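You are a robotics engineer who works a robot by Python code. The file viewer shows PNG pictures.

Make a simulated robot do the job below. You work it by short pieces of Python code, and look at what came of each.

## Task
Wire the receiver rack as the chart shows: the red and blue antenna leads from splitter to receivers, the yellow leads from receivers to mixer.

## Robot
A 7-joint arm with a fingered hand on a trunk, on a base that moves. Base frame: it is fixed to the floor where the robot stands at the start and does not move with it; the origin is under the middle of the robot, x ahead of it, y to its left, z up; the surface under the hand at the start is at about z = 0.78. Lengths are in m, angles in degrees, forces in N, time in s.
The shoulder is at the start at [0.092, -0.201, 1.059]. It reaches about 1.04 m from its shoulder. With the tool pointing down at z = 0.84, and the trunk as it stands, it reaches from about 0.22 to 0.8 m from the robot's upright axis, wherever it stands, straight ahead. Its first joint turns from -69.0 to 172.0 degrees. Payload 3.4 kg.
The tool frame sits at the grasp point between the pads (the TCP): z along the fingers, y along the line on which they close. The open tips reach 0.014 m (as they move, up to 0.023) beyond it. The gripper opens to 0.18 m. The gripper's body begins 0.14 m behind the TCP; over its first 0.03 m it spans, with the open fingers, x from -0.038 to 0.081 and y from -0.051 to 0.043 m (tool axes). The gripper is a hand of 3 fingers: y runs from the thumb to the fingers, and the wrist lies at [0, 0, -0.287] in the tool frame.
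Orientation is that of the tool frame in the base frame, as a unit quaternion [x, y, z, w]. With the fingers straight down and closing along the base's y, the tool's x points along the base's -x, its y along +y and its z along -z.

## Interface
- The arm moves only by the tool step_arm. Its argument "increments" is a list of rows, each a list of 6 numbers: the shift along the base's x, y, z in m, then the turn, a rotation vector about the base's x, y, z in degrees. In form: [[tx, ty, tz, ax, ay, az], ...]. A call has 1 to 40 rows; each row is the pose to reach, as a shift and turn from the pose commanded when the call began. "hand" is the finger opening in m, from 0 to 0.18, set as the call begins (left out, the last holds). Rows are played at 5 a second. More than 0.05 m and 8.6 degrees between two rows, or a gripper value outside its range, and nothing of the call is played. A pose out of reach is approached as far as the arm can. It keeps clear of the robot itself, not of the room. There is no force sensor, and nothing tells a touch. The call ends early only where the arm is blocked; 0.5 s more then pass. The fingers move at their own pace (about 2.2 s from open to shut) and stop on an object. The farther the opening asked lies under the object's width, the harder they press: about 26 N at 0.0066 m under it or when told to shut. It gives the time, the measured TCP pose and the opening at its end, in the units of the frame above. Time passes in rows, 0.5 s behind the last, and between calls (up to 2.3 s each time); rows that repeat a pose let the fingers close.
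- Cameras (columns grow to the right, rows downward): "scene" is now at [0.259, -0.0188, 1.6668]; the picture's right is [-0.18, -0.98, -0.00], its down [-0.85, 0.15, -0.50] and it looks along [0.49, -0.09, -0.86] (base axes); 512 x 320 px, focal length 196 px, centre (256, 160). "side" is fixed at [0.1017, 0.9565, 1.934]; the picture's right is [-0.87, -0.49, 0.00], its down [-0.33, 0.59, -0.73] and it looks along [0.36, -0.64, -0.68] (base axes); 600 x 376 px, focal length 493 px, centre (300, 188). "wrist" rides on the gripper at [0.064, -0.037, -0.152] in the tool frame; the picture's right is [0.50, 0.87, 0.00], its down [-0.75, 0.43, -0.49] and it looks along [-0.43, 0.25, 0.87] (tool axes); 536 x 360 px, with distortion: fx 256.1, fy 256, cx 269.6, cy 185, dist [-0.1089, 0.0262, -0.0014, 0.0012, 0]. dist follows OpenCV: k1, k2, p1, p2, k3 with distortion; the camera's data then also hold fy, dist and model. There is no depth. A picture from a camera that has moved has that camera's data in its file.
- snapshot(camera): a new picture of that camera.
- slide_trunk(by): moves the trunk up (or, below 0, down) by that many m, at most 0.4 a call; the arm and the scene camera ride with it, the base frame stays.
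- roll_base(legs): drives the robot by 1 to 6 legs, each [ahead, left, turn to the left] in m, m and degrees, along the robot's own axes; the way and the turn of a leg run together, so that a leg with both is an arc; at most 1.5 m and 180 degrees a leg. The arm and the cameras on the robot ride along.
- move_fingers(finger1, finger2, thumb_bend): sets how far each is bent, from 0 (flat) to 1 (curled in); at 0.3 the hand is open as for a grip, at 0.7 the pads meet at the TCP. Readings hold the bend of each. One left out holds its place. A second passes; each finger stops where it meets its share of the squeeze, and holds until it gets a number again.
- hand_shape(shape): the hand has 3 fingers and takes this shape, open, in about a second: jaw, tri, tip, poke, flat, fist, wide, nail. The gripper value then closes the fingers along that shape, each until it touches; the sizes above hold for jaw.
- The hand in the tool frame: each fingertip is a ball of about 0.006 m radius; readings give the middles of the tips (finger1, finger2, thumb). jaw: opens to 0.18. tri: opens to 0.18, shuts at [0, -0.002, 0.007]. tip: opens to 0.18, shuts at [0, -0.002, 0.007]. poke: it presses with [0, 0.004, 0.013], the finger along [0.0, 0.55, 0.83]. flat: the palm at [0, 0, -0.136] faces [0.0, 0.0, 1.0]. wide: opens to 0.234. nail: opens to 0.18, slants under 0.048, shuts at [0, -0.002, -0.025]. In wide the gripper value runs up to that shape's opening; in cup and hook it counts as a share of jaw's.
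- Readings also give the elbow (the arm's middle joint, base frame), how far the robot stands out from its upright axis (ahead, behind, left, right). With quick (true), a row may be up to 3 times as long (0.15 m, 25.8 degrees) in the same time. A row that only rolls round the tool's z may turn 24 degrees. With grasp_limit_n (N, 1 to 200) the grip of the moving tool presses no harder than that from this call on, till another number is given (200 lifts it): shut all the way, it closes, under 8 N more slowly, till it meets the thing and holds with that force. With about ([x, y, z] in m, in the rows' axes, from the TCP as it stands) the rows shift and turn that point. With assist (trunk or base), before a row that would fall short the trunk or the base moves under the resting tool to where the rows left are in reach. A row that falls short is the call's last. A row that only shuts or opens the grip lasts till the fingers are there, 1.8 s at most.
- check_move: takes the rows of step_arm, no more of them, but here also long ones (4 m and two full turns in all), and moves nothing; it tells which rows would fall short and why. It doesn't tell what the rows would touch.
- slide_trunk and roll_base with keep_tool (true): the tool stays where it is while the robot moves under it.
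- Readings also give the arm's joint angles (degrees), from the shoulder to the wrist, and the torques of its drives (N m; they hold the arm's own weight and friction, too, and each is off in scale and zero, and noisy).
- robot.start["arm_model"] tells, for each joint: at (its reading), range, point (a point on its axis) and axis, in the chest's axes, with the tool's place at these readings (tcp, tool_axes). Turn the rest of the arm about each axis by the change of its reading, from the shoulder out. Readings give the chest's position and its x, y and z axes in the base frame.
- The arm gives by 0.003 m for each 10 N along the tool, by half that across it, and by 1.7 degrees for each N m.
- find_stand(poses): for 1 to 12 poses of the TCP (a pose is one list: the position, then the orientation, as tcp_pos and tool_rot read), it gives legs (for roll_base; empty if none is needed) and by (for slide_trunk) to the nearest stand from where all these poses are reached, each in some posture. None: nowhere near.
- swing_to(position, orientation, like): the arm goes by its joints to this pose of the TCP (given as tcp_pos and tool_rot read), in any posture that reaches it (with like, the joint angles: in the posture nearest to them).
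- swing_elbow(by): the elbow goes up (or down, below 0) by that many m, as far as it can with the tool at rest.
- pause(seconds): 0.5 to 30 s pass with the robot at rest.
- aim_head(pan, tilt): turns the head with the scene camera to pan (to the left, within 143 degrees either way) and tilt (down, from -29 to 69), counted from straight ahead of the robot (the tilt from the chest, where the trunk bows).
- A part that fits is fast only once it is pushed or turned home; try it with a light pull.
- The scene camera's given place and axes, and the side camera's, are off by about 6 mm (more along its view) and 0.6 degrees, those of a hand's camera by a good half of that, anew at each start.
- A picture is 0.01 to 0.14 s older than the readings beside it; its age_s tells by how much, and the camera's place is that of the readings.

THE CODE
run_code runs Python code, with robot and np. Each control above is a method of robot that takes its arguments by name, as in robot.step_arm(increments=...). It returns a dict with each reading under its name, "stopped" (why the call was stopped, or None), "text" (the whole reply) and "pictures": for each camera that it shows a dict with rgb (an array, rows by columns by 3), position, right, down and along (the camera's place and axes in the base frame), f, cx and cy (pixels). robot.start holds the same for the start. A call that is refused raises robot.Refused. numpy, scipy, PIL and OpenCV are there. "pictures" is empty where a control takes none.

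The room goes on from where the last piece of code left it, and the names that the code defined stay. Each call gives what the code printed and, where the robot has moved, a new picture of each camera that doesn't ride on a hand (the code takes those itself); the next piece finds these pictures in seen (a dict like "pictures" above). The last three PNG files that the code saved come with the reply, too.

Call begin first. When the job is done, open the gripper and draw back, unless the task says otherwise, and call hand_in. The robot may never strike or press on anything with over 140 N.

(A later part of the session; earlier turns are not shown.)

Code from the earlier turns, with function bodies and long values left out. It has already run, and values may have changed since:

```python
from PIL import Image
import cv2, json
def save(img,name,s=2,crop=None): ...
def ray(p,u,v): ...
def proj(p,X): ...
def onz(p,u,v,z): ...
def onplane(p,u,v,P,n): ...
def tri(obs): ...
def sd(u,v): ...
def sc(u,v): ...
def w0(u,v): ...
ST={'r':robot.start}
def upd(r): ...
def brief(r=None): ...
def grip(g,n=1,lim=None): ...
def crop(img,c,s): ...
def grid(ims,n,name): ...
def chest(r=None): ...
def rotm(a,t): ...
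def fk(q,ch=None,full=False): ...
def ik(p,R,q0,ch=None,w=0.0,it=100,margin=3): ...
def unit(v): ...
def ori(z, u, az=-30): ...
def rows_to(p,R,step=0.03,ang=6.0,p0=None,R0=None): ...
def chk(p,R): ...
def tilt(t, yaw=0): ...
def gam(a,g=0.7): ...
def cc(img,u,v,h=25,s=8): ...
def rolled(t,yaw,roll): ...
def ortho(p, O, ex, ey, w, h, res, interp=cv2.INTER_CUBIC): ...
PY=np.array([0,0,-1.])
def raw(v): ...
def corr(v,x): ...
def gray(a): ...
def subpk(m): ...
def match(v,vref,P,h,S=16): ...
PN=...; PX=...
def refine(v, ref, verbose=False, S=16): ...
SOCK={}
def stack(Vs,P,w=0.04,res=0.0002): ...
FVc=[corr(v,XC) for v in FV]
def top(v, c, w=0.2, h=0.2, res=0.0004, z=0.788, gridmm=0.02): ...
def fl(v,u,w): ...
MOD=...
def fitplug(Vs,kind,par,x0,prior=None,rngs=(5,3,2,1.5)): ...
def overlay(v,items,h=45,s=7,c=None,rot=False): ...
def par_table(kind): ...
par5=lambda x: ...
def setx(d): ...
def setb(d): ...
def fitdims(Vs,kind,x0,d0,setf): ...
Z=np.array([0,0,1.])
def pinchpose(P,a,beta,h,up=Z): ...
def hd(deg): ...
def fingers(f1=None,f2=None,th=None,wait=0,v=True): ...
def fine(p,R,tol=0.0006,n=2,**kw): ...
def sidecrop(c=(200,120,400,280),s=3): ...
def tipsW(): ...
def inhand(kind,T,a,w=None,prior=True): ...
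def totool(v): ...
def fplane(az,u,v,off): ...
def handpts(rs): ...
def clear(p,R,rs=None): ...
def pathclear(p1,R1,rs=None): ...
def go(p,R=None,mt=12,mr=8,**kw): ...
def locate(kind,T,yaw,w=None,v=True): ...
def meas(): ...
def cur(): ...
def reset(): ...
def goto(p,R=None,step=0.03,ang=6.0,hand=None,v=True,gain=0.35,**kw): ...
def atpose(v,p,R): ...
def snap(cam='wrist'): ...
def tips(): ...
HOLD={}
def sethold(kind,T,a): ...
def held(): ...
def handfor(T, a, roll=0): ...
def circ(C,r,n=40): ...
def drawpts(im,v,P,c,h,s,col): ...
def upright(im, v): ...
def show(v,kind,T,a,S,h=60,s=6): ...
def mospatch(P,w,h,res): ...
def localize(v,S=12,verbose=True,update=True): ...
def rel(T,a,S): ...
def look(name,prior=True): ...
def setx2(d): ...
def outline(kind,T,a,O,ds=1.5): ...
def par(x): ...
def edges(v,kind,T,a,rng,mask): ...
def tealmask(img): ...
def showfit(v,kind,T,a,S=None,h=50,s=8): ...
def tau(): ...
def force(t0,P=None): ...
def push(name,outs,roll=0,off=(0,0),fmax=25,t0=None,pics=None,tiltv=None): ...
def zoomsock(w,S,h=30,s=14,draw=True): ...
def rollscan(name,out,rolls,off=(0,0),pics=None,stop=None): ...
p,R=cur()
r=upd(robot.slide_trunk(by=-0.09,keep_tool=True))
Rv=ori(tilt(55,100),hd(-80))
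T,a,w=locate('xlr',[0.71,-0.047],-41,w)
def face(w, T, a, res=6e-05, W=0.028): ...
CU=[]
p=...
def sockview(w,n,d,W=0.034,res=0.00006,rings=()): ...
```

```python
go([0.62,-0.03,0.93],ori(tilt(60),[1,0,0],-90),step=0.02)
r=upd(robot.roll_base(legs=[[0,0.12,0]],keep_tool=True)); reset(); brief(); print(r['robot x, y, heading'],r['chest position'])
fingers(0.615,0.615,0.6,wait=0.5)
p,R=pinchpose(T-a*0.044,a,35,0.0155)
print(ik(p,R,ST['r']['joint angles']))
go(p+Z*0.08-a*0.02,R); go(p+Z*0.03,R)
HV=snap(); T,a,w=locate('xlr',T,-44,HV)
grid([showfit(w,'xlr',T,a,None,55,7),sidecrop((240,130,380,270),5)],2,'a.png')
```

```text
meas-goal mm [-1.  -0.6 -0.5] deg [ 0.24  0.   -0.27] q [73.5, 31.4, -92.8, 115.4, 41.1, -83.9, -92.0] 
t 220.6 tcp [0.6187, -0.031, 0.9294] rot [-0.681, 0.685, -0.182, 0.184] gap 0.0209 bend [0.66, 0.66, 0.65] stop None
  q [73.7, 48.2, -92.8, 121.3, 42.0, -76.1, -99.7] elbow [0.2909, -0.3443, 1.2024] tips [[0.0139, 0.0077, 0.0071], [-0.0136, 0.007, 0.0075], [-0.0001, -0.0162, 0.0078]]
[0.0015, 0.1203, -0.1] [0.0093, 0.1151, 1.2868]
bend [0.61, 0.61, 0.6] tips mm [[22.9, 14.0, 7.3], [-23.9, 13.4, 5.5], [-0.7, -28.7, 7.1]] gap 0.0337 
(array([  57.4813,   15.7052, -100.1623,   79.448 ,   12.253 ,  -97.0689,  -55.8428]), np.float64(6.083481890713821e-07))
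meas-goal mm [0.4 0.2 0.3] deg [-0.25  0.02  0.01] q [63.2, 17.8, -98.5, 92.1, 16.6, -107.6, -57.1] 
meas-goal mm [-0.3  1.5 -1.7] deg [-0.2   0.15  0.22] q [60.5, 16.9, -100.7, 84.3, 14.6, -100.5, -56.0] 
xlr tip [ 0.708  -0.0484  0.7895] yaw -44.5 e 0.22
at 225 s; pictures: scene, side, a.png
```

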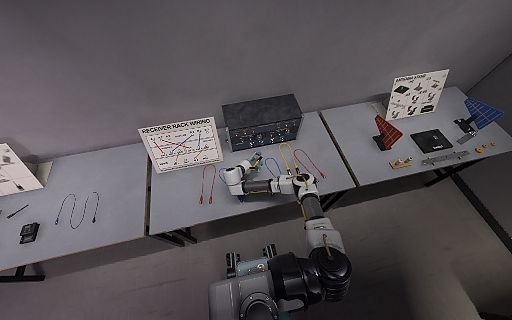

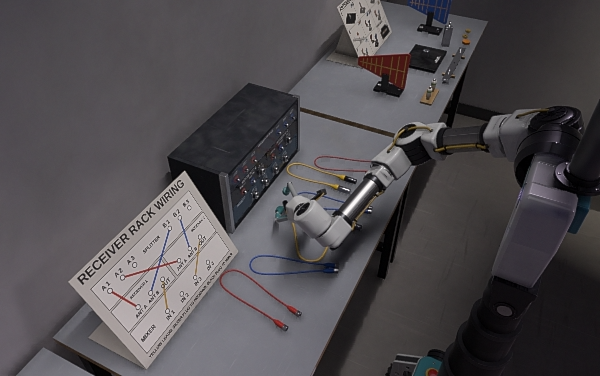

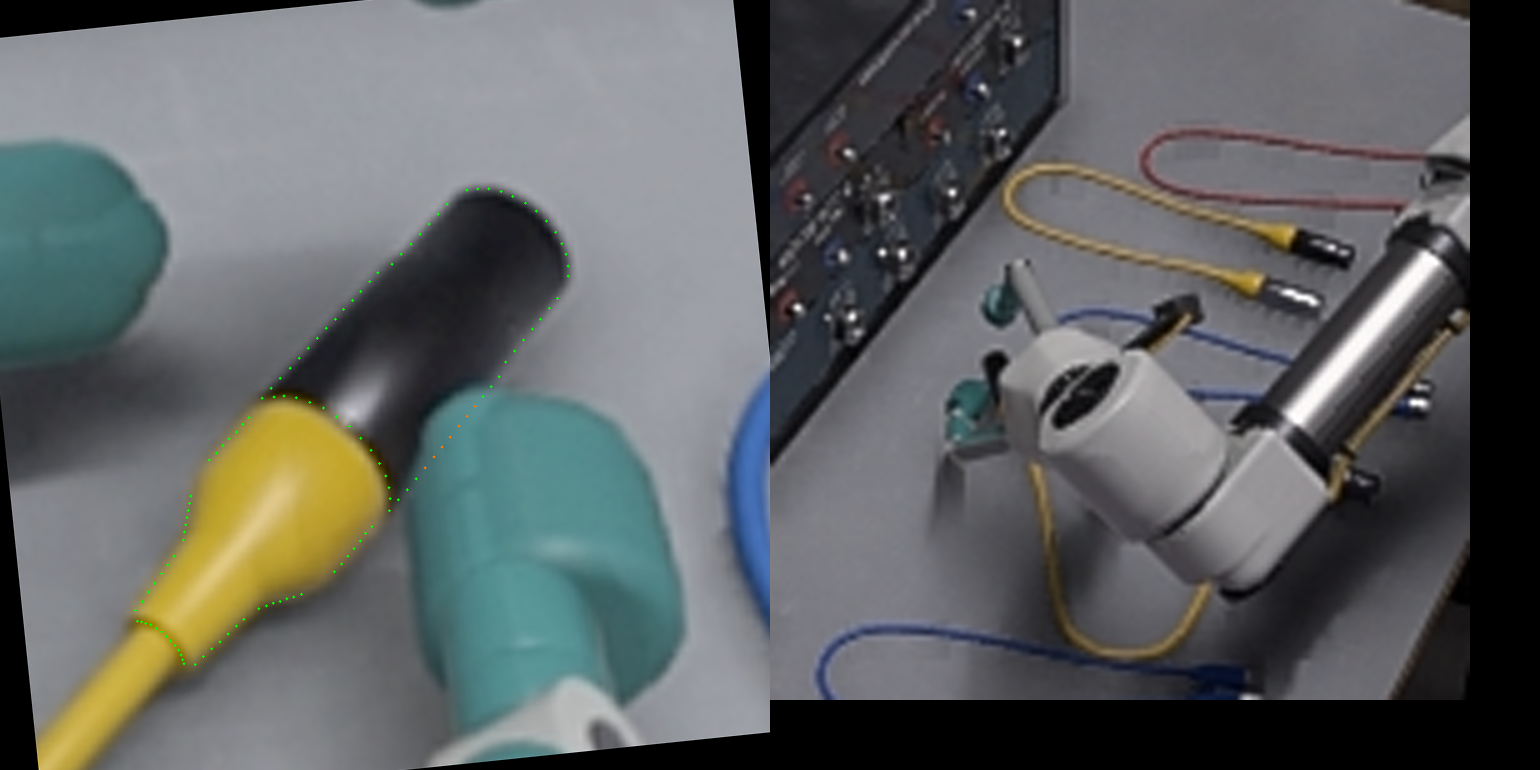

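```python
x,e=fitplug([HV],'xlr',par5,np.r_[T,np.arctan2(a[1],a[0]),0]); print('free fit',x[:3],np.degrees(x[3:]),e)
x,e=fitplug([HV],'xlr',par5,np.r_[T,np.arctan2(a[1],a[0]),0],prior=lambda x:np.array([(par5(x)[0][2]-par5(x)[1][2]*0.044-0.7895)/0.0002])); print('z-held fit',x[:3],np.degrees(x[3:]),e)
p,R=pinchpose(T-a*0.044,a,35,0.0155)
goto(p+Z*0.006,R,step=0.008); t0=tau()
goto(p+Z*0.0005,R,step=0.004,gain=0); print(force(t0).round(1),tips())
fingers(0.648,0.648)
goto(p-Z*0.0045,R,step=0.003,gain=0); print(force(t0).round(1),tips())
ws=[snap()]
fingers(0.70,0.70); print(force(t0).round(1)); ws.append(snap())
fingers(th=0.68); print(force(t0).round(1)); ws.append(snap())
goto(p+Z*0.025,R,step=0.006); print(tips())
T1,a1,w=inhand('xlr',T+Z*0.03,a); sethold('xlr',T1,a1); print(HOLD)
grid([overlay(x,[],55,5,c=(270,165),rot=True) for x in ws]+[showfit(w,'xlr',T1,a1,None,55,5)],2,'a.png')
```

```text
free fit [ 0.7109 -0.0499  0.7871] [-45.6185   3.069 ] 0.142986877741363
z-held fit [ 0.708  -0.0485  0.7897] [-44.6224   0.3181] 0.1723014225716476
meas-goal mm [-0.   0.5  0.4] deg [-0.04  0.05 -0.01] q [59.7, 16.0, -102.3, 81.2, 14.6, -98.3, -54.3] 
meas-goal mm [1.1 0.5 0.4] deg [-0.04  0.05 -0.01] q [59.3, 15.8, -102.5, 80.4, 14.6, -97.7, -54.0] 
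[ 0.7  0.2 -0.6] [[23.1, 12.6, 7.5], [-23.9, 13.4, 5.5], [-0.7, -28.7, 7.1]]
bend [0.64, 0.64, 0.6] tips mm [[16.6, 9.8, 7.4], [-17.3, 9.8, 6.7], [-0.7, -28.7, 7.1]] gap 0.0275 
meas-goal mm [-0.2 -0.6  2.5] deg [-0.08  0.14 -0.06] q [59.1, 15.6, -102.7, 79.7, 14.4, -97.2, -53.9] 
[-0.3 -0.  -3.1] [[16.6, 9.3, 6.6], [-17.1, 9.4, 6.5], [-0.7, -28.7, 7.1]]
bend [0.65, 0.66, 0.6] tips mm [[14.5, 7.6, 10.1], [-12.8, 7.1, 10.9], [-0.7, -28.7, 7.1]] gap 0.0247 
[-0.   1.  -4.7]
bend [0.65, 0.65, 0.69] tips mm [[13.5, 8.9, 10.2], [-13.9, 7.4, 11.4], [0.1, -11.1, 8.7]] gap 0.0089 
[-0.2  1.1 -6.3]
meas-goal mm [0.2 1.5 0.7] deg [-0.14  0.28 -0.01] q [60.6, 17.0, -101.1, 84.0, 15.1, -100.2, -55.4] 
[[14.6, 10.9, 10.0], [-12.9, 10.7, 12.1], [0.4, -12.1, 7.1]]
plug tip [ 0.7081 -0.0518  0.8136] yaw -48.8 pitch 3.6 pinch s 44.7 off [-1.1 -0.9  0. ] e 0.14
{'kind': 'xlr', 'T': array([ 0.0028, -0.017 ,  0.046 ]), 'a': array([ 0.0742, -0.6223,  0.7793])}
at 233 s; pictures: scene, side, a.png
```

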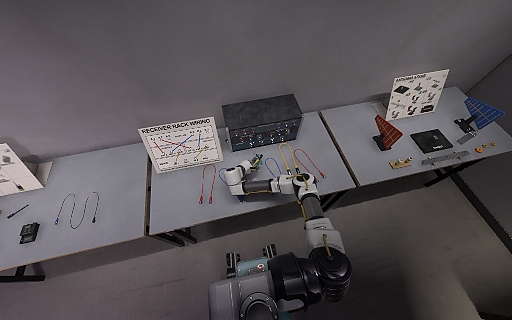

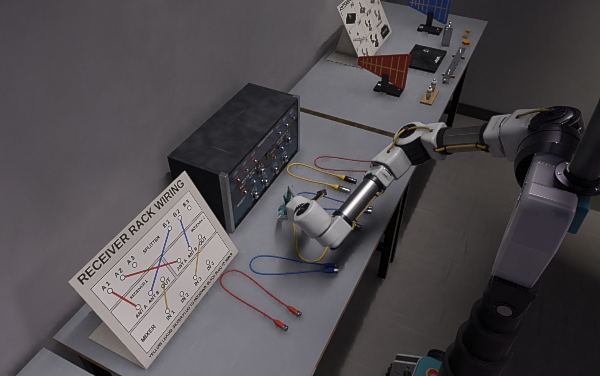

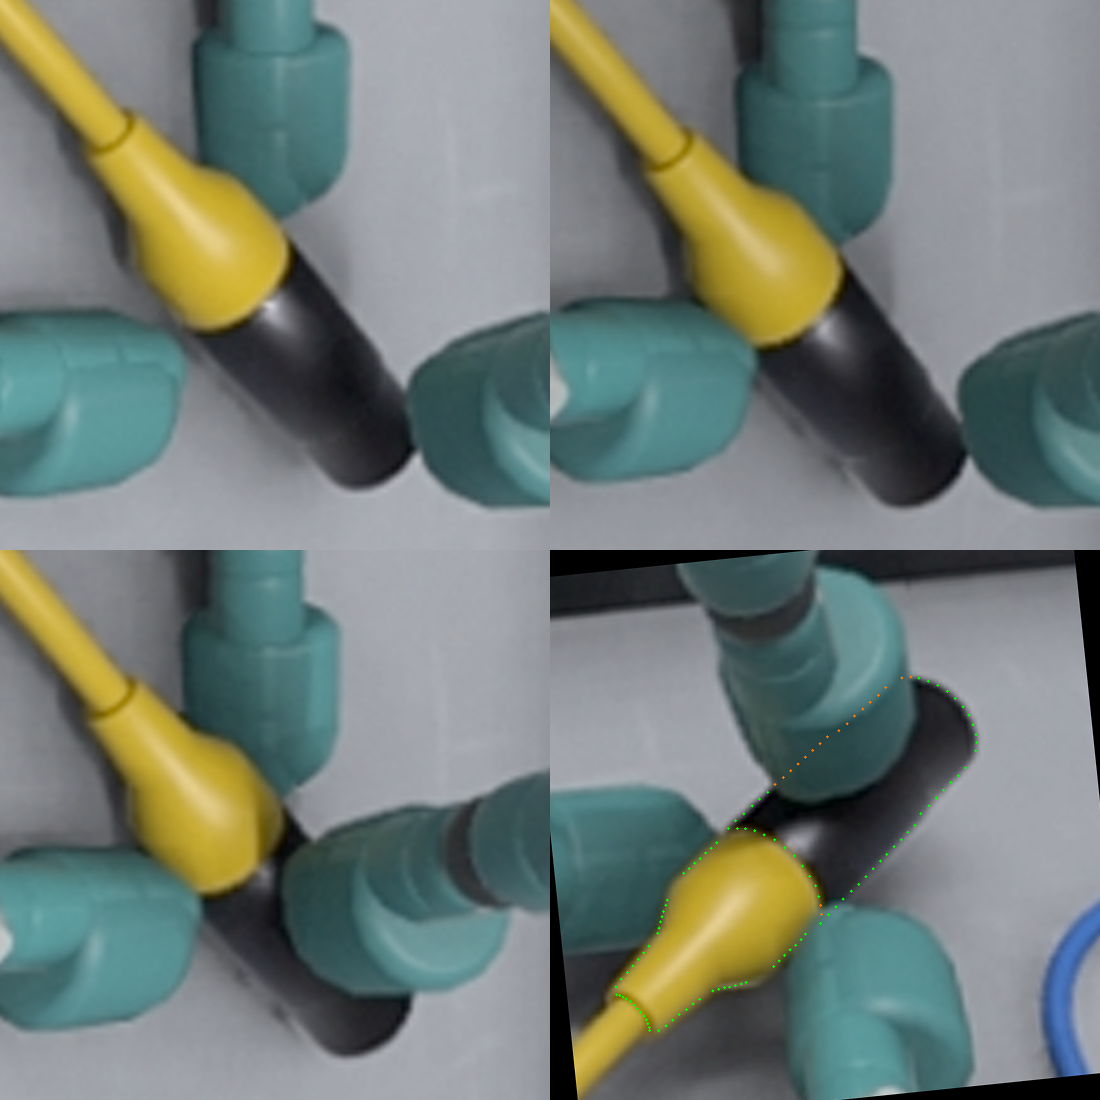

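```python
def inhand(kind,T,a,w=None,prior=True,v=True):
    w=w or snap(); tp=w['tcp']+w['R'].apply(np.array(ST['r']['fingertips'])); mid=(tp[0]+tp[1])/2
    lat=unit(tp[0]-tp[1]); x0=np.r_[T,np.arctan2(a[1],a[0]),np.arcsin(a[2])]
    def offs(x):
        T,a=par5(x); rt=unit(lat-a*(lat@a)); up=np.cross(rt,a); d=T-mid
        return d@rt*1000,d@up*1000,d@a*1000,rt,up
    def pr(x):
        o=offs(x); return np.array([o[0]/0.35]*4+[(o[1]-2.5)/2.0])*0.5
    x,e=fitplug([w],kind,par5,x0,prior=pr if prior else None,rngs=(6,4,2.5,1.5))
    T,a=par5(x); o=offs(x); d=tp[2]-T
    if v: print('plug tip',T,'yaw %.1f pitch %.1f'%tuple(np.degrees(x[3:])),'| pinch s %.1f lat %.1f up %.1f'%(o[2],o[0],o[1]),'thumb s %.1f D %.1f'%(-d@a*1000,np.linalg.norm(d-a*(d@a))*1000),'e %.2f'%e)
    return T,a,w
def reheld(w=None):
    T,a,w=inhand(HOLD['kind'],*held(),w=w); sethold(HOLD['kind'],T,a); return w
ws=[reheld()]
for th in (0.66,0.63,0.66,0.68):
    fingers(th=th); ws.append(reheld()); print('   hold',(HOLD['T']*1000).round(1),HOLD['a'].round(3))
grid([overlay(x,[],55,4,c=(270,165),rot=True) for x in ws],3,'a.png')
```

```text
plug tip [ 0.7066 -0.051   0.8148] yaw -48.0 pitch 2.2 | pinch s 43.1 lat -0.2 up 2.3 thumb s 32.4 D 18.4 e 0.16
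bend [0.64, 0.65, 0.66] tips mm [[14.6, 10.9, 10.0], [-12.9, 10.7, 12.1], [0.2, -16.0, 6.8]] gap 0.016 
plug tip [ 0.7066 -0.051   0.8149] yaw -48.0 pitch 2.3 | pinch s 43.1 lat -0.2 up 2.3 thumb s 30.3 D 21.6 e 0.16
   hold [  3.2 -17.1  43.8] [ 0.061 -0.605  0.794]
bend [0.64, 0.65, 0.63] tips mm [[14.6, 10.9, 10.0], [-12.9, 10.7, 12.1], [0.2, -23.3, 7.5]] gap 0.0218 
plug tip [ 0.7066 -0.051   0.8149] yaw -48.0 pitch 2.3 | pinch s 43.1 lat -0.2 up 2.3 thumb s 25.3 D 27.0 e 0.17
   hold [  3.2 -17.1  43.9] [ 0.061 -0.605  0.794]
bend [0.64, 0.65, 0.66] tips mm [[14.6, 10.9, 10.0], [-12.9, 10.7, 12.1], [0.1, -15.6, 7.0]] gap 0.0156 
plug tip [ 0.7066 -0.051   0.8149] yaw -48.0 pitch 2.3 | pinch s 43.1 lat -0.2 up 2.3 thumb s 30.3 D 21.2 e 0.16
   hold [  3.2 -17.1  43.8] [ 0.061 -0.605  0.794]
bend [0.64, 0.65, 0.68] tips mm [[14.6, 10.9, 10.0], [-12.9, 10.7, 12.1], [-0.3, -10.4, 6.7]] gap 0.0114 
plug tip [ 0.7067 -0.051   0.8149] yaw -48.1 pitch 2.4 | pinch s 43.1 lat -0.2 up 2.2 thumb s 33.8 D 17.4 e 0.17
   hold [  3.2 -17.1  43.9] [ 0.062 -0.607  0.793]
at 236 s; pictures: scene, side, a.png
```

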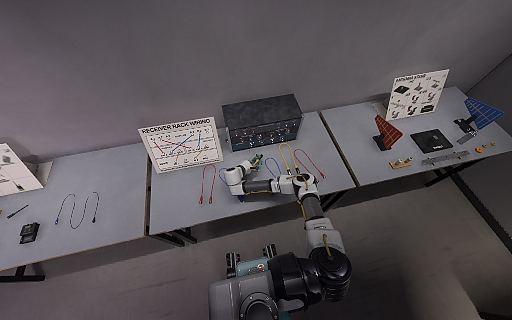

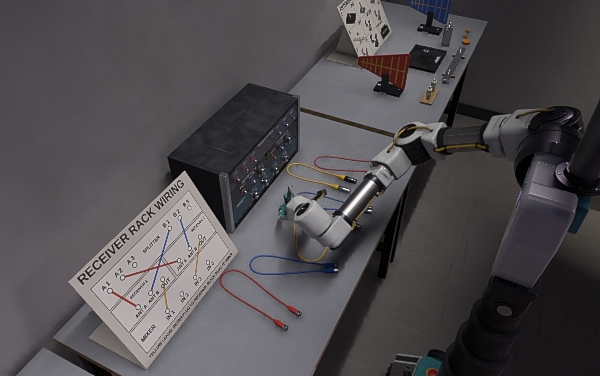

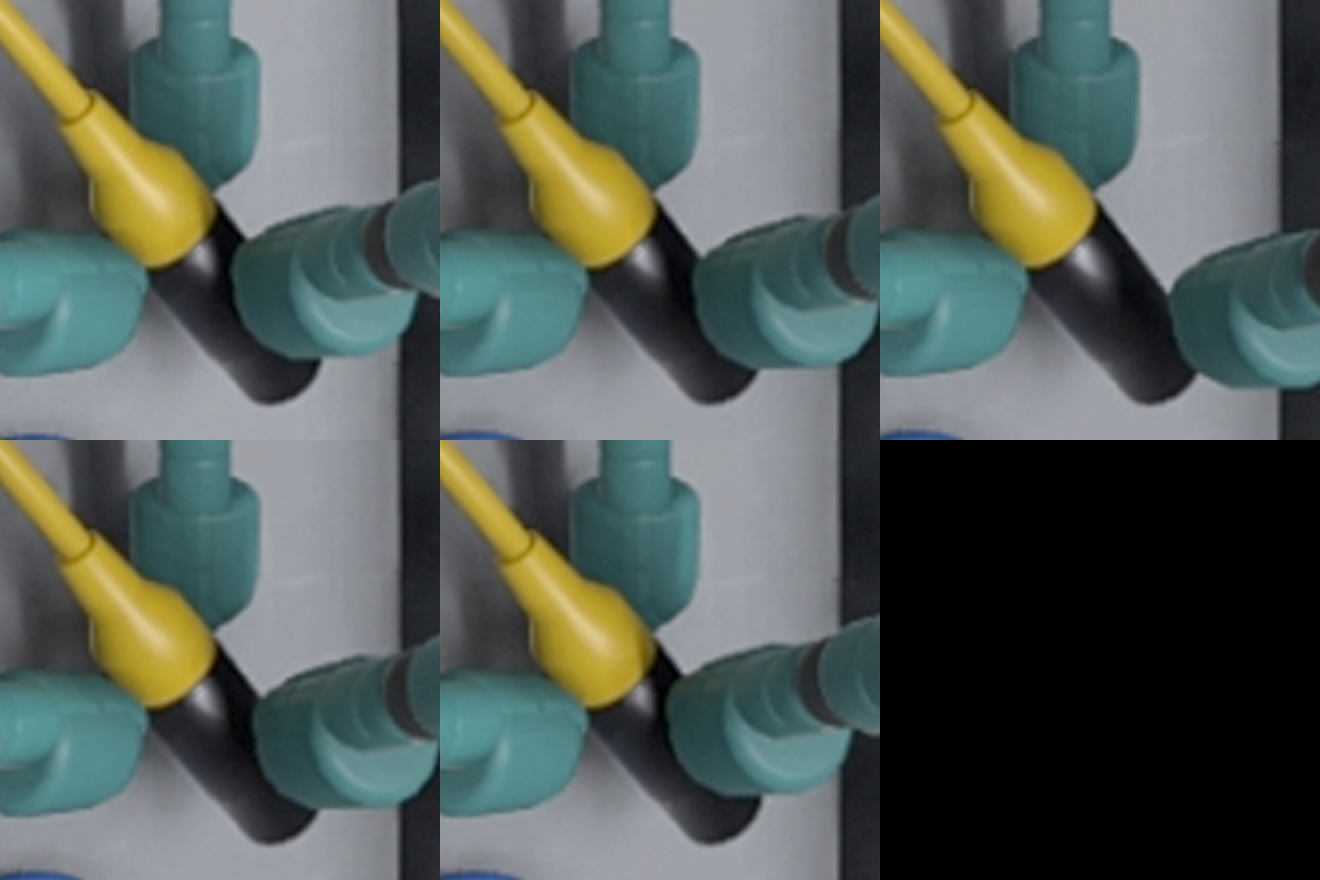

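```python
ws=[]
for th in (0.69,0.70,0.71,0.72):
    fingers(th=th); ws.append(reheld()); print('   hold',(HOLD['T']*1000).round(1),HOLD['a'].round(3))
grid([overlay(x,[],55,4,c=(270,165),rot=True) for x in ws],2,'a.png')
```

```text
bend [0.64, 0.65, 0.69] tips mm [[14.6, 10.9, 10.0], [-12.9, 10.7, 12.1], [0.3, -9.4, 8.5]] gap 0.0102 
plug tip [ 0.7066 -0.051   0.8142] yaw -48.2 pitch 1.6 | pinch s 43.0 lat -0.2 up 2.1 thumb s 33.1 D 15.7 e 0.16
   hold [  3.3 -16.5  44.3] [ 0.064 -0.596  0.8  ]
bend [0.64, 0.64, 0.71] tips mm [[15.4, 12.6, 11.2], [-12.9, 12.1, 11.2], [0.3, -4.7, 5.4]] gap 0.0087 
plug tip [ 0.7056 -0.0507  0.8126] yaw -48.1 pitch 1.5 | pinch s 42.9 lat -0.2 up 1.9 thumb s 37.4 D 15.3 e 0.24
   hold [  3.8 -14.7  44.4] [ 0.062 -0.594  0.802]
bend [0.63, 0.64, 0.73] tips mm [[16.0, 13.6, 11.1], [-12.2, 12.8, 13.4], [-0.5, -2.5, 5.6]] gap 0.0075 
plug tip [ 0.705  -0.0523  0.8138] yaw -49.2 pitch 5.4 | pinch s 43.5 lat -0.1 up 1.4 thumb s 38.6 D 15.1 e 0.22
   hold [  5.3 -16.   44.3] [ 0.082 -0.647  0.758]
bend [0.64, 0.64, 0.7] tips mm [[15.7, 11.8, 11.0], [-12.1, 12.6, 13.8], [-0.4, -6.6, 7.3]] gap 0.0093 
plug tip [ 0.7054 -0.0527  0.8133] yaw -49.8 pitch 2.3 | pinch s 43.2 lat -0.2 up 2.6 thumb s 36.1 D 15.7 e 0.18
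   hold [  5.4 -16.   45.1] [ 0.091 -0.604  0.792]
at 240 s; pictures: scene, side, a.png
```

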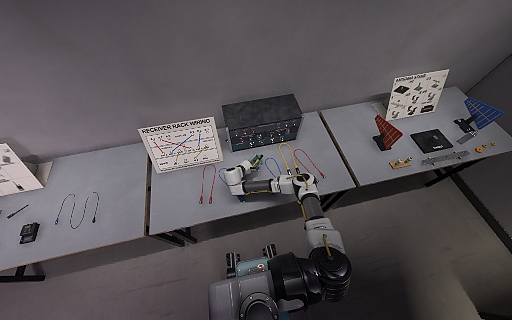

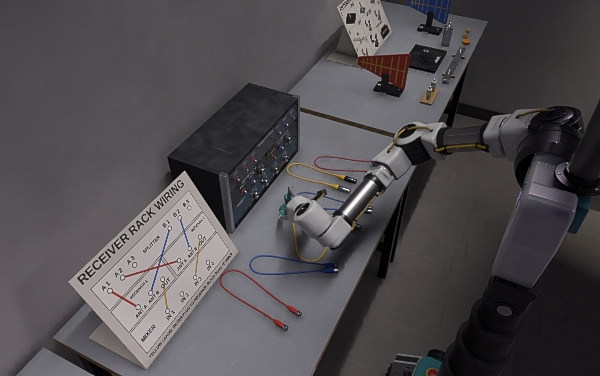

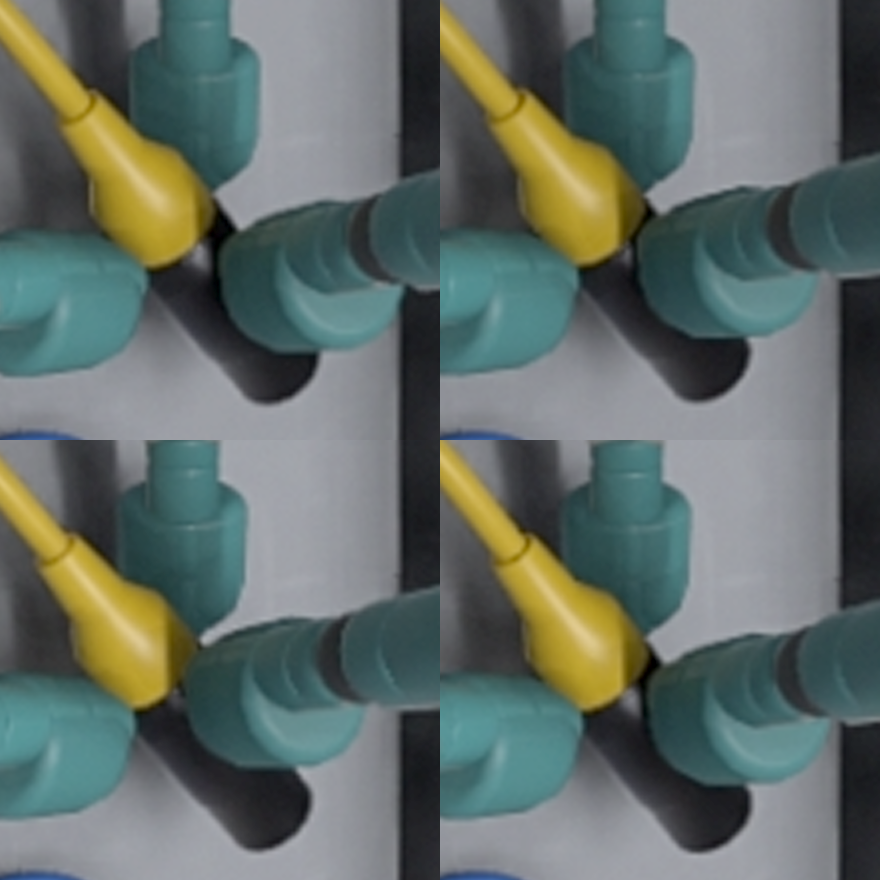

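```python
S=SOCK['IN1']
def look(name,v=True):
    w=localize(snap(),verbose=False); T,a,w=inhand(HOLD['kind'],*held(),w=w,v=v); sethold(HOLD['kind'],T,a)
    print('  ',name,rel(T,a,SOCK[name]),'| hold',(HOLD['T']*1000).round(1),HOLD['a'].round(3)); return T,a,w
p,R=handfor(S-PN*0.075,PN); go(p,R,step=0.012,ang=4)
T1,a1,w=look('IN1'); im=[showfit(w,'xlr',T1,a1,S,55,6)]
p,R=handfor(S-PN*0.04,PN); go(p,R,step=0.01,ang=3)
T1,a1,w=look('IN1'); im+=[showfit(w,'xlr',T1,a1,S,55,6)]
p,R=handfor(S-PN*0.016,PN); go(p,R,step=0.008,ang=3)
T1,a1,w=look('IN1'); im+=[showfit(w,'xlr',T1,a1,S,55,6)]; print(tips())
grid(im,3,'a.png')
```

```text
meas-goal mm [-0.2 -1.1  0.7] deg [0.22 0.03 0.13] q [67.6, 45.6, -112.1, 104.6, -6.0, -49.1, -73.1] 
plug tip [ 0.7202 -0.0037  0.8257] yaw -1.0 pitch 0.5 | pinch s 43.7 lat -0.1 up 2.6 thumb s 36.1 D 15.0 e 0.18
   IN1 out 74.9 right 2.2 up -0.1 | yaw -3.6 pitch 0.5 | hold [  8.1 -16.   44.6] [ 0.157 -0.611  0.776]
meas-goal mm [-1.4 -1.1 -0.3] deg [0.2  0.26 0.06] q [68.6, 45.3, -110.7, 97.9, -4.5, -37.5, -73.9] 
plug tip [0.7543 0.0003 0.8251] yaw 2.5 pitch -0.6 | pinch s 43.6 lat -0.2 up 2.6 thumb s 36.2 D 15.1 e 0.24
   IN1 out 40.7 right -0.3 up -0.7 | yaw -0.1 pitch -0.6 | hold [  8.2 -15.8  44.7] [ 0.159 -0.607  0.779]
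meas-goal mm [ 1.4 -1.8  0.1] deg [ 0.1  -0.35  0.02] q [68.7, 43.2, -109.9, 93.1, -4.1, -35.1, -74.1] 
plug tip [0.7803 0.0003 0.8272] yaw 1.6 pitch 0.9 | pinch s 43.9 lat -0.2 up 2.6 thumb s 36.3 D 14.9 e 0.36
   IN1 out 14.7 right 1.0 up 1.4 | yaw -1.0 pitch 0.9 | hold [  8.9 -16.5  44.4] [ 0.175 -0.617  0.767]
[[15.2, 12.9, 10.8], [-12.1, 12.6, 13.8], [-0.3, -5.8, 7.8]]
at 246 s; pictures: scene, side, a.png
```

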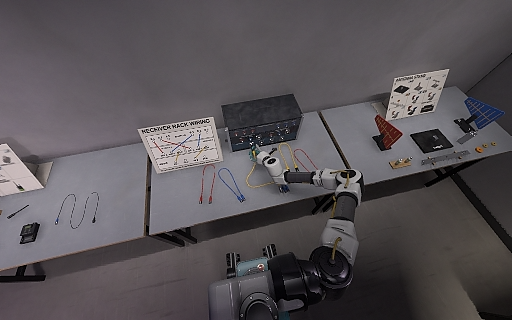

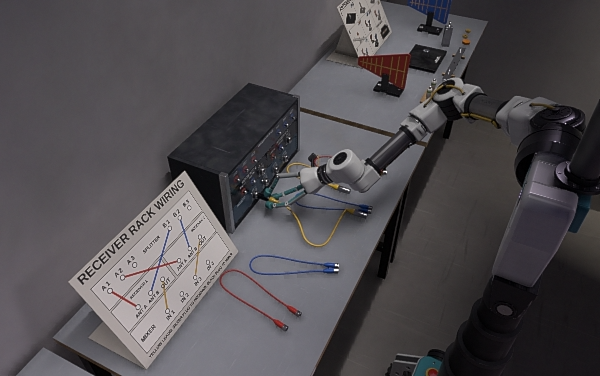

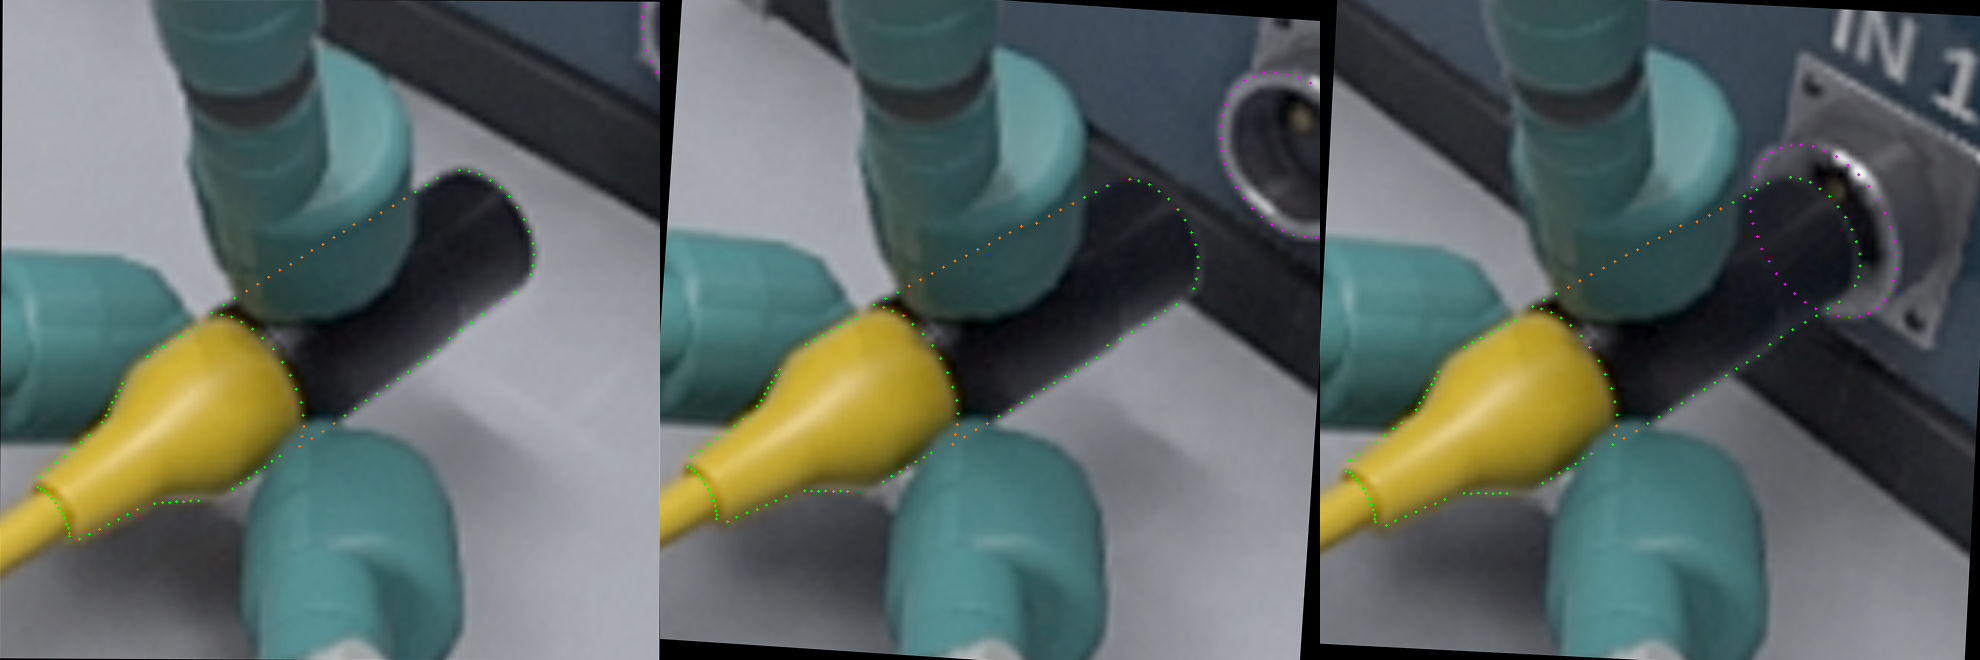

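```python
HOLD['T']=np.array([8.5,-16.1,44.6])/1000; HOLD['a']=unit([0.166,-0.611,0.774])
def push(name,outs,roll=0,off=(0,0),fmax=25,t0=None,pics=None,tiltv=None,fit=True):
    S0=SOCK[name]; S=S0+PX*off[0]/1000+Z*off[1]/1000
    Tp,ap=HOLD['T'].copy(),HOLD['a'].copy()
    for o in outs:
        p,R=handfor(S-PN*o/1000,PN if tiltv is None else tiltv,roll); r=goto(p,R,step=0.004,v=False,gain=0.0)
        if t0 is None: t0=tau()
        F=force(t0,held()[0])
        w=localize(snap(),update=False,verbose=False,S=20); d=w['tcp']+w['R'].apply(HOLD['T'])-S0
        msg='cmd %.1f F'%o+str(F.round(1))+' hand-tip '+str((np.array([-d@PN,d@PX,d[2]])*1000).round(1))
        if fit:
            T,a,_=inhand(HOLD['kind'],w['tcp']+w['R'].apply(Tp),w['R'].apply(ap),w=w,v=False); msg+=' | fit '+rel(T,a,S0)
            Tp,ap=w['R'].inv().apply(T-w['tcp']),w['R'].inv().apply(a); w['fit']=(T,a)
        print(msg,r['stopped'] or '')
        if pics is not None: pics.append(w)
        if np.linalg.norm(F)>fmax or r['stopped']: break
    print(tips())
    return t0
pics=[]
t0=push('IN1',[14,12,10,8,6,4],pics=pics,fmax=9)
grid([zoomsock(w,S,30,8,draw=False) for w in pics],3,'a.png')
```

```text
cmd 14.0 F[0. 0. 0.] hand-tip [13.8 -0.6 -0.1] | fit out 13.7 right -0.3 up 0.1 | yaw -0.5 pitch 0.3 
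cmd 12.0 F[ 2.3 -0.8 -1.4] hand-tip [11.8 -0.1 -0.3] | fit out 11.1 right 2.2 up 2.9 | yaw -3.0 pitch 3.8 
cmd 10.0 F[ 3.8 -1.  -1.7] hand-tip [10.5 -0.4  0.1] | fit out 10.2 right 1.8 up 2.8 | yaw -2.7 pitch 3.2 
cmd 8.0 F[ 4.7 -0.3 -0.9] hand-tip [ 9.2 -0.4  0.3] | fit out 10.2 right 1.7 up 3.0 | yaw -3.1 pitch 4.1 
cmd 6.0 F[ 5.7 -0.4 -1.5] hand-tip [ 7.5 -0.5 -0.2] | fit out 10.3 right 1.5 up 2.5 | yaw -2.8 pitch 3.7 
cmd 4.0 F[ 7.2 -1.4 -2. ] hand-tip [ 5.8 -0.6 -0.2] | fit out 10.0 right 1.3 up 2.5 | yaw -3.0 pitch 3.9 
[[14.2, 13.8, 11.2], [-11.7, 13.1, 14.0], [-0.3, -5.8, 7.8]]
at 250 s; pictures: scene, side, a.png
```

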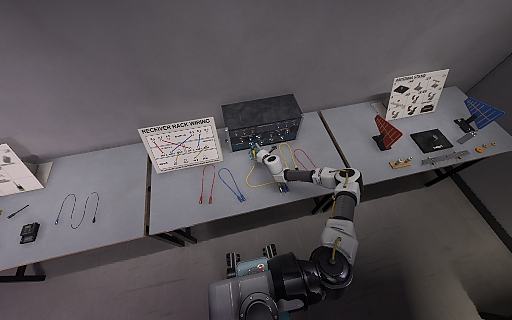

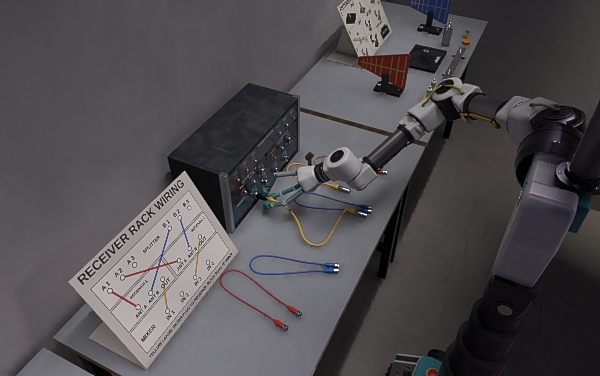

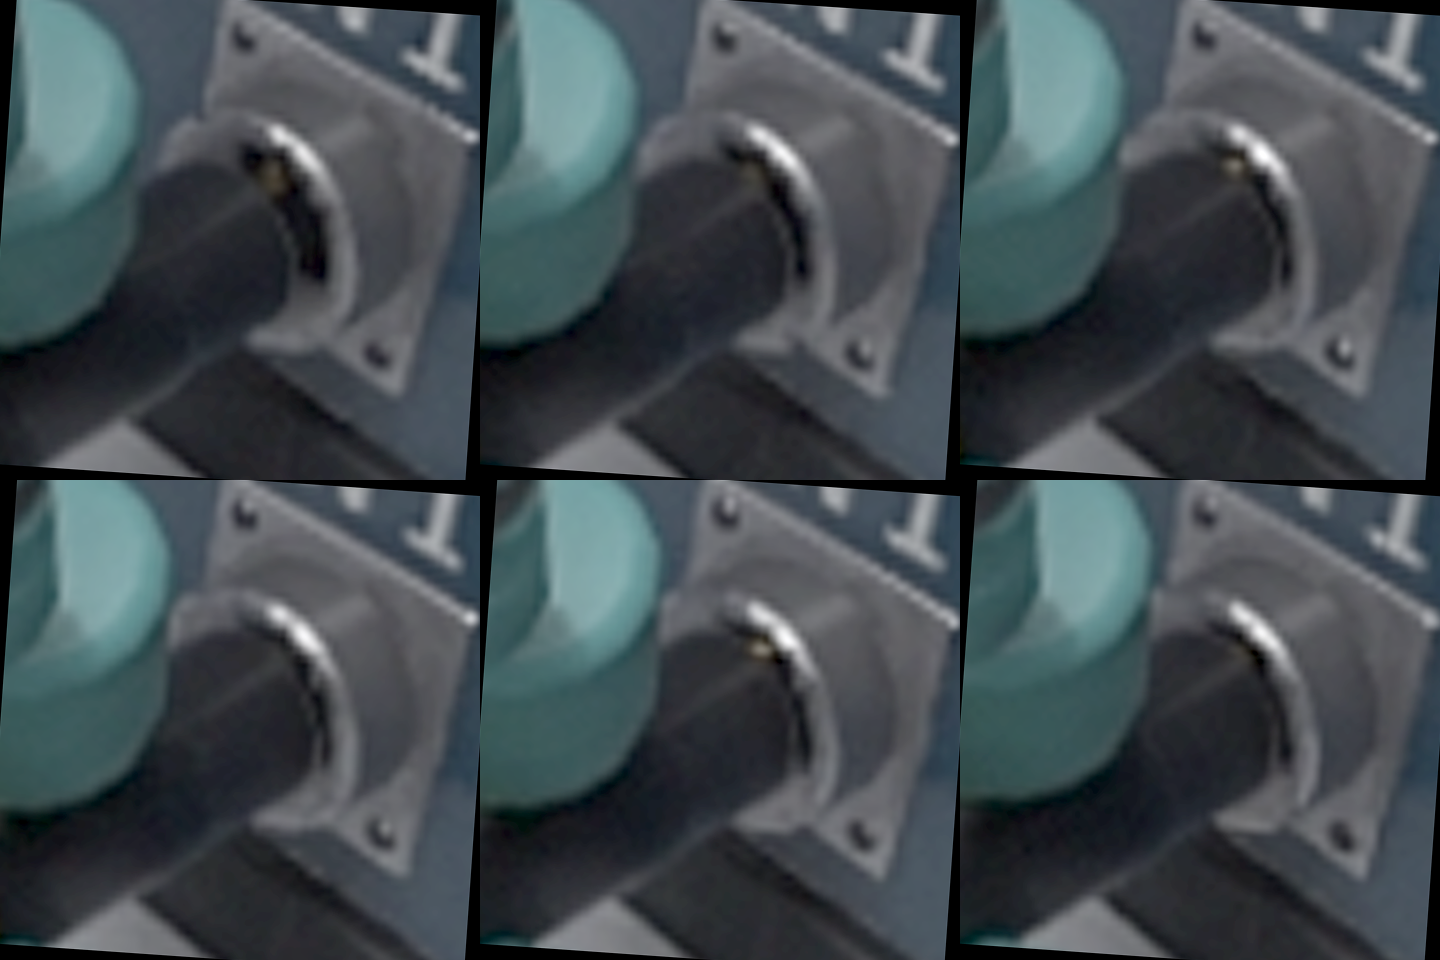

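```python
grid([sockview(w,'IN1',0.0105,rings=(9,10.6,13)) for w in (pics[2],pics[3],pics[5])]+[sockview(w,'IN1',0.0105) for w in (pics[2],pics[3],pics[5])],3,'a.png')
print((pics[-1]['position']-S)@PN,(pics[-1]['position']-S)@PX,(pics[-1]['position']-S)[2])
```

```text
-0.13799471153595863 0.0936187945549502 0.1282026136982206
at 250 s; pictures: a.png
```

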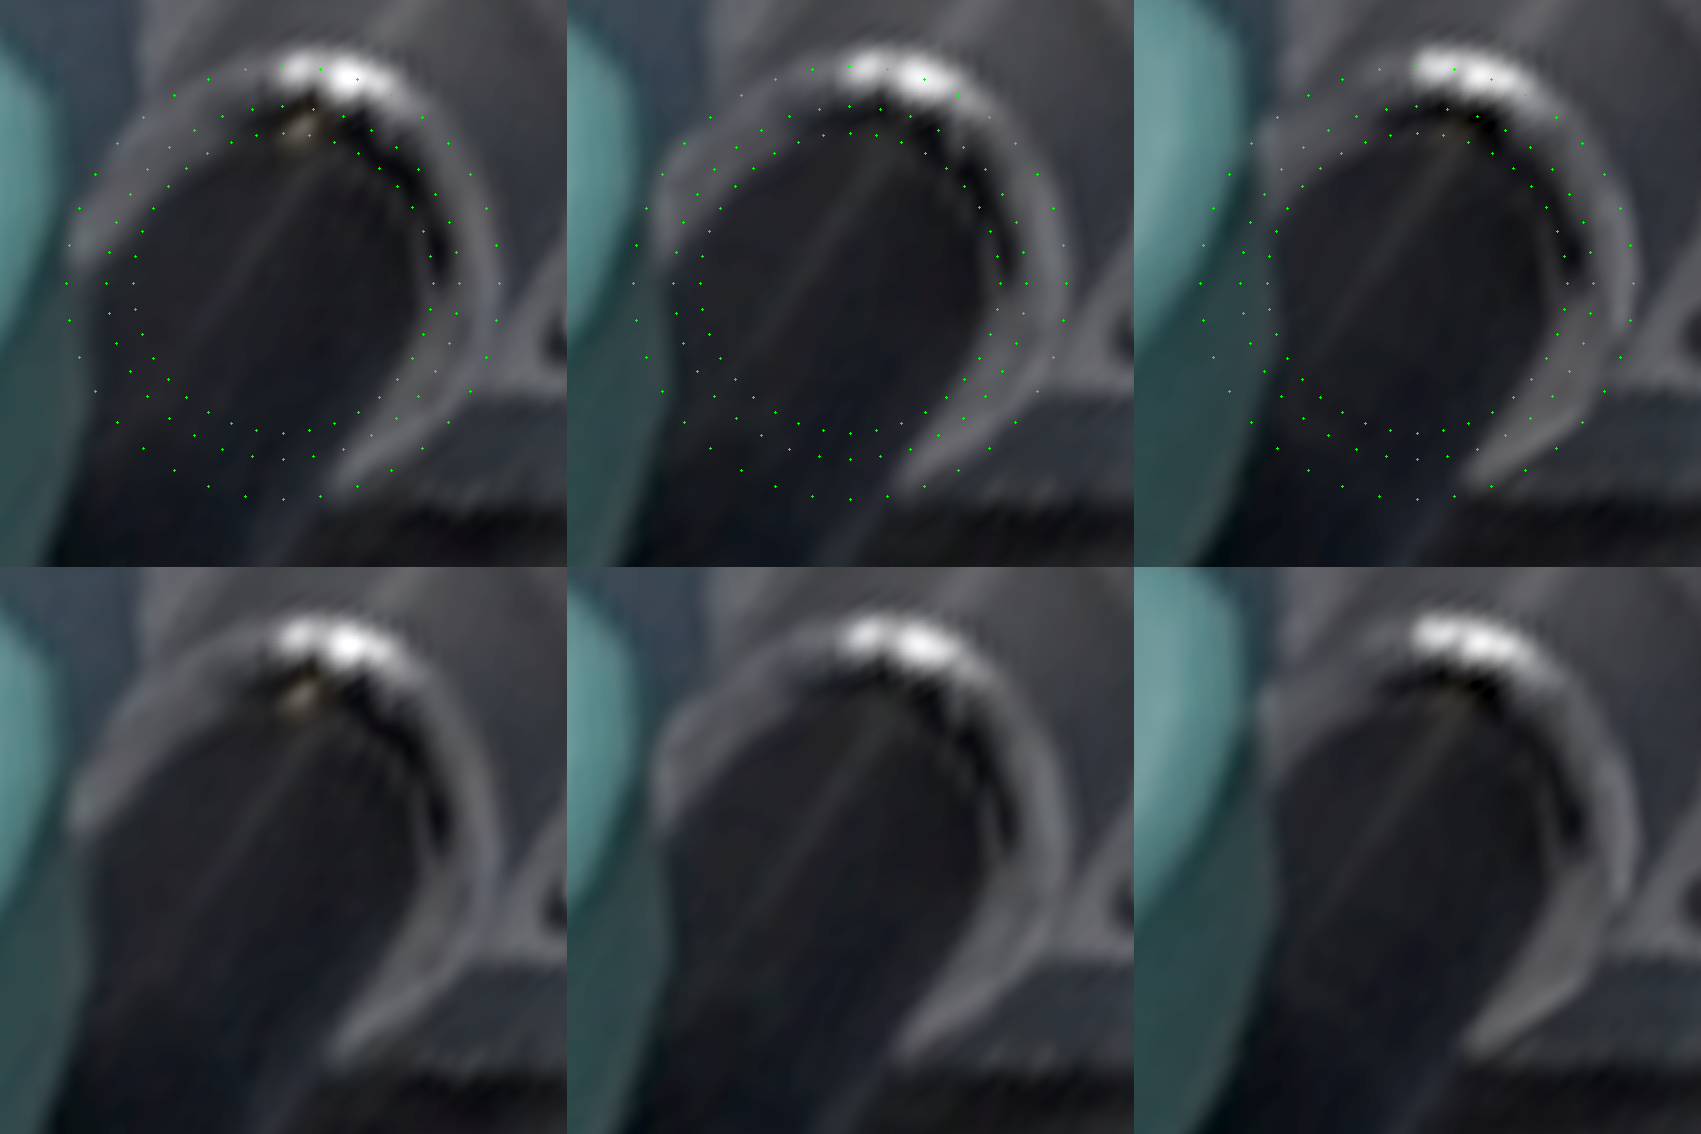

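```python
push('IN1',[9,14],t0=t0,fit=False)
pics=[]
t0=push('IN1',[13,11,9,7,5],off=(0.9,1.1),pics=pics,fmax=9,fit=False)
grid([sockview(w,'IN1',0.0105,rings=(9,13),res=0.00008) for w in pics],3,'a.png')
```

```text
cmd 9.0 F[ 0.1 -0.2  0.3] hand-tip [8.8 0.1 0.5] 
cmd 14.0 F[-1.7  0.5  1. ] hand-tip [13.6 -0.3  0.7] 
[[15.5, 15.3, 12.5], [-10.9, 12.9, 14.3], [0.4, -2.6, 5.0]]
cmd 13.0 F[0. 0. 0.] hand-tip [13.1  0.7  0.9] 
cmd 11.0 F[ 2.6 -0.7 -1.2] hand-tip [10.8  1.4  1.1] 
cmd 9.0 F[ 1.4 -0.5 -0.8] hand-tip [8.4 0.7 1.4] 
cmd 7.0 F[ 2.7 -0.8 -1.2] hand-tip [7.2 0.5 1.7] 
cmd 5.0 F[ 5.8 -0.9 -2.2] hand-tip [6.1 0.1 1.4] 
[[15.5, 15.3, 12.5], [-10.9, 12.9, 14.3], [0.4, -2.6, 5.0]]
at 255 s; pictures: scene, side, a.png
```

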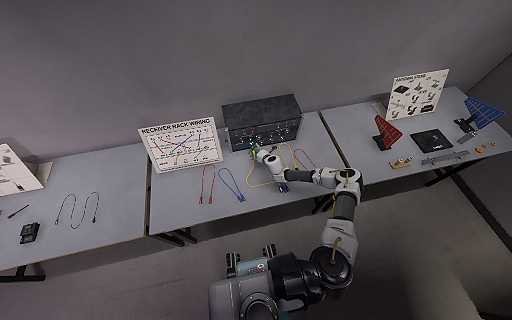

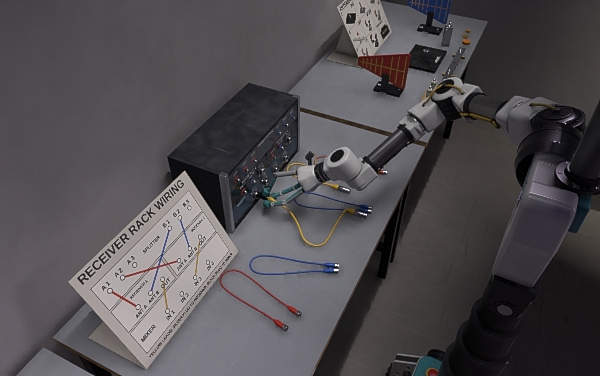

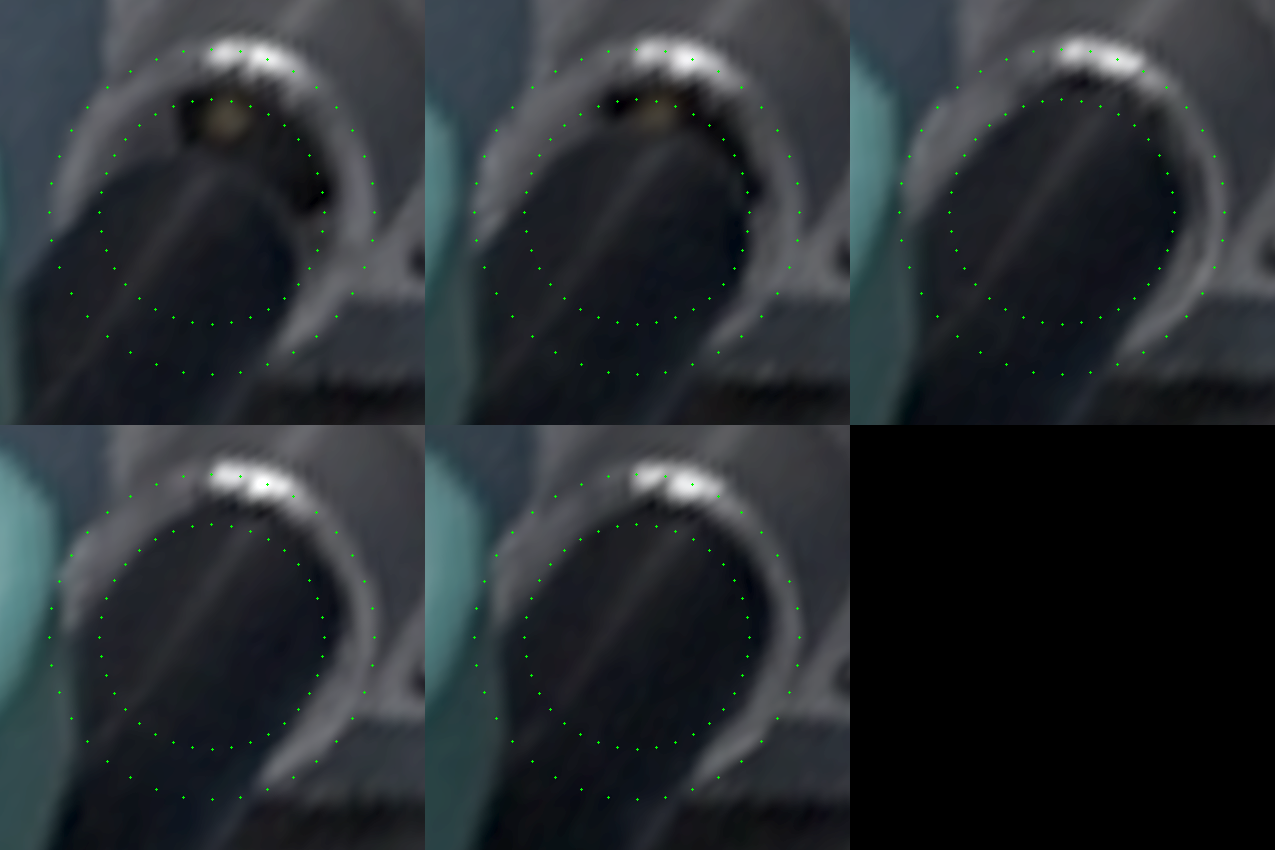

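```python
def depth(w,name,kind,guess,tilt0=(0,0)):
    # plug near the socket's axis: depth, and tilt about the mouth
    S=SOCK[name]
    def par(x):
        a=unit(PN-PX*x[1]+Z*x[2]); M=S-PN*0.009+PX*x[3]+Z*x[4]
        return M+a*(0.009-x[0]),a
    pr=lambda x: np.array([x[3]/0.00015,x[4]/0.00015,x[1]/0.15,x[2]/0.15])
    old=MOD[kind]
    if kind=='xlr': MOD[kind]=dict(old,seg=[(14,9,15,9)]+old['seg'][1:],ring=old['ring'][1:])
    try: x,e=fitplug([w],kind,par,[guess/1000,*np.radians(tilt0),0,0],prior=pr,rngs=(6,4,2.5,1.5))
    finally: MOD[kind]=old
    T,a=par(x); return T,a,'depth-fit out %.1f yaw %.1f pitch %.1f e %.2f'%(x[0]*1000,*np.degrees(x[1:3]),e)
for w,g in zip(pics[2:],(10,8.5,7.5)): print(depth(w,'IN1','xlr',g)[2])
pics=[]
push('IN1',[3,1,-1,-3],off=(0.9,1.1),pics=pics,fmax=13,fit=False,t0=t0)
ims=[]
for w in pics:
    T1,a1,m=depth(w,'IN1','xlr',6); print(m); ims.append(showfit(w,'xlr',T1,a1,S,55,5))
grid(ims,2,'a.png')
```

```text
depth-fit out 12.4 yaw 0.2 pitch 0.9 e 0.21
depth-fit out 11.1 yaw 0.1 pitch 0.6 e 0.23
depth-fit out 8.7 yaw -3.8 pitch 4.7 e 0.26
cmd 3.0 F[ 8.2 -0.5 -2.4] hand-tip [ 4.8 -0.3  1.6] 
cmd 1.0 F[ 4.  -0.5 -0.3] hand-tip [1.7 1.  0.6] 
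cmd -1.0 F[ 5.4 -0.5 -0.5] hand-tip [-0.1  0.8  1.1] 
cmd -3.0 F[ 6.1 -0.6 -1.9] hand-tip [-2.2  0.7  1. ] 
[[14.1, 14.7, 12.0], [-11.2, 14.2, 14.2], [0.1, -3.9, 6.0]]
depth-fit out 8.5 yaw -5.6 pitch 5.5 e 0.30
depth-fit out 8.4 yaw -3.7 pitch 3.9 e 0.23
depth-fit out 10.4 yaw -0.6 pitch 0.6 e 0.23
depth-fit out 11.1 yaw -0.8 pitch 0.5 e 0.21
at 258 s; pictures: scene, side, a.png
```

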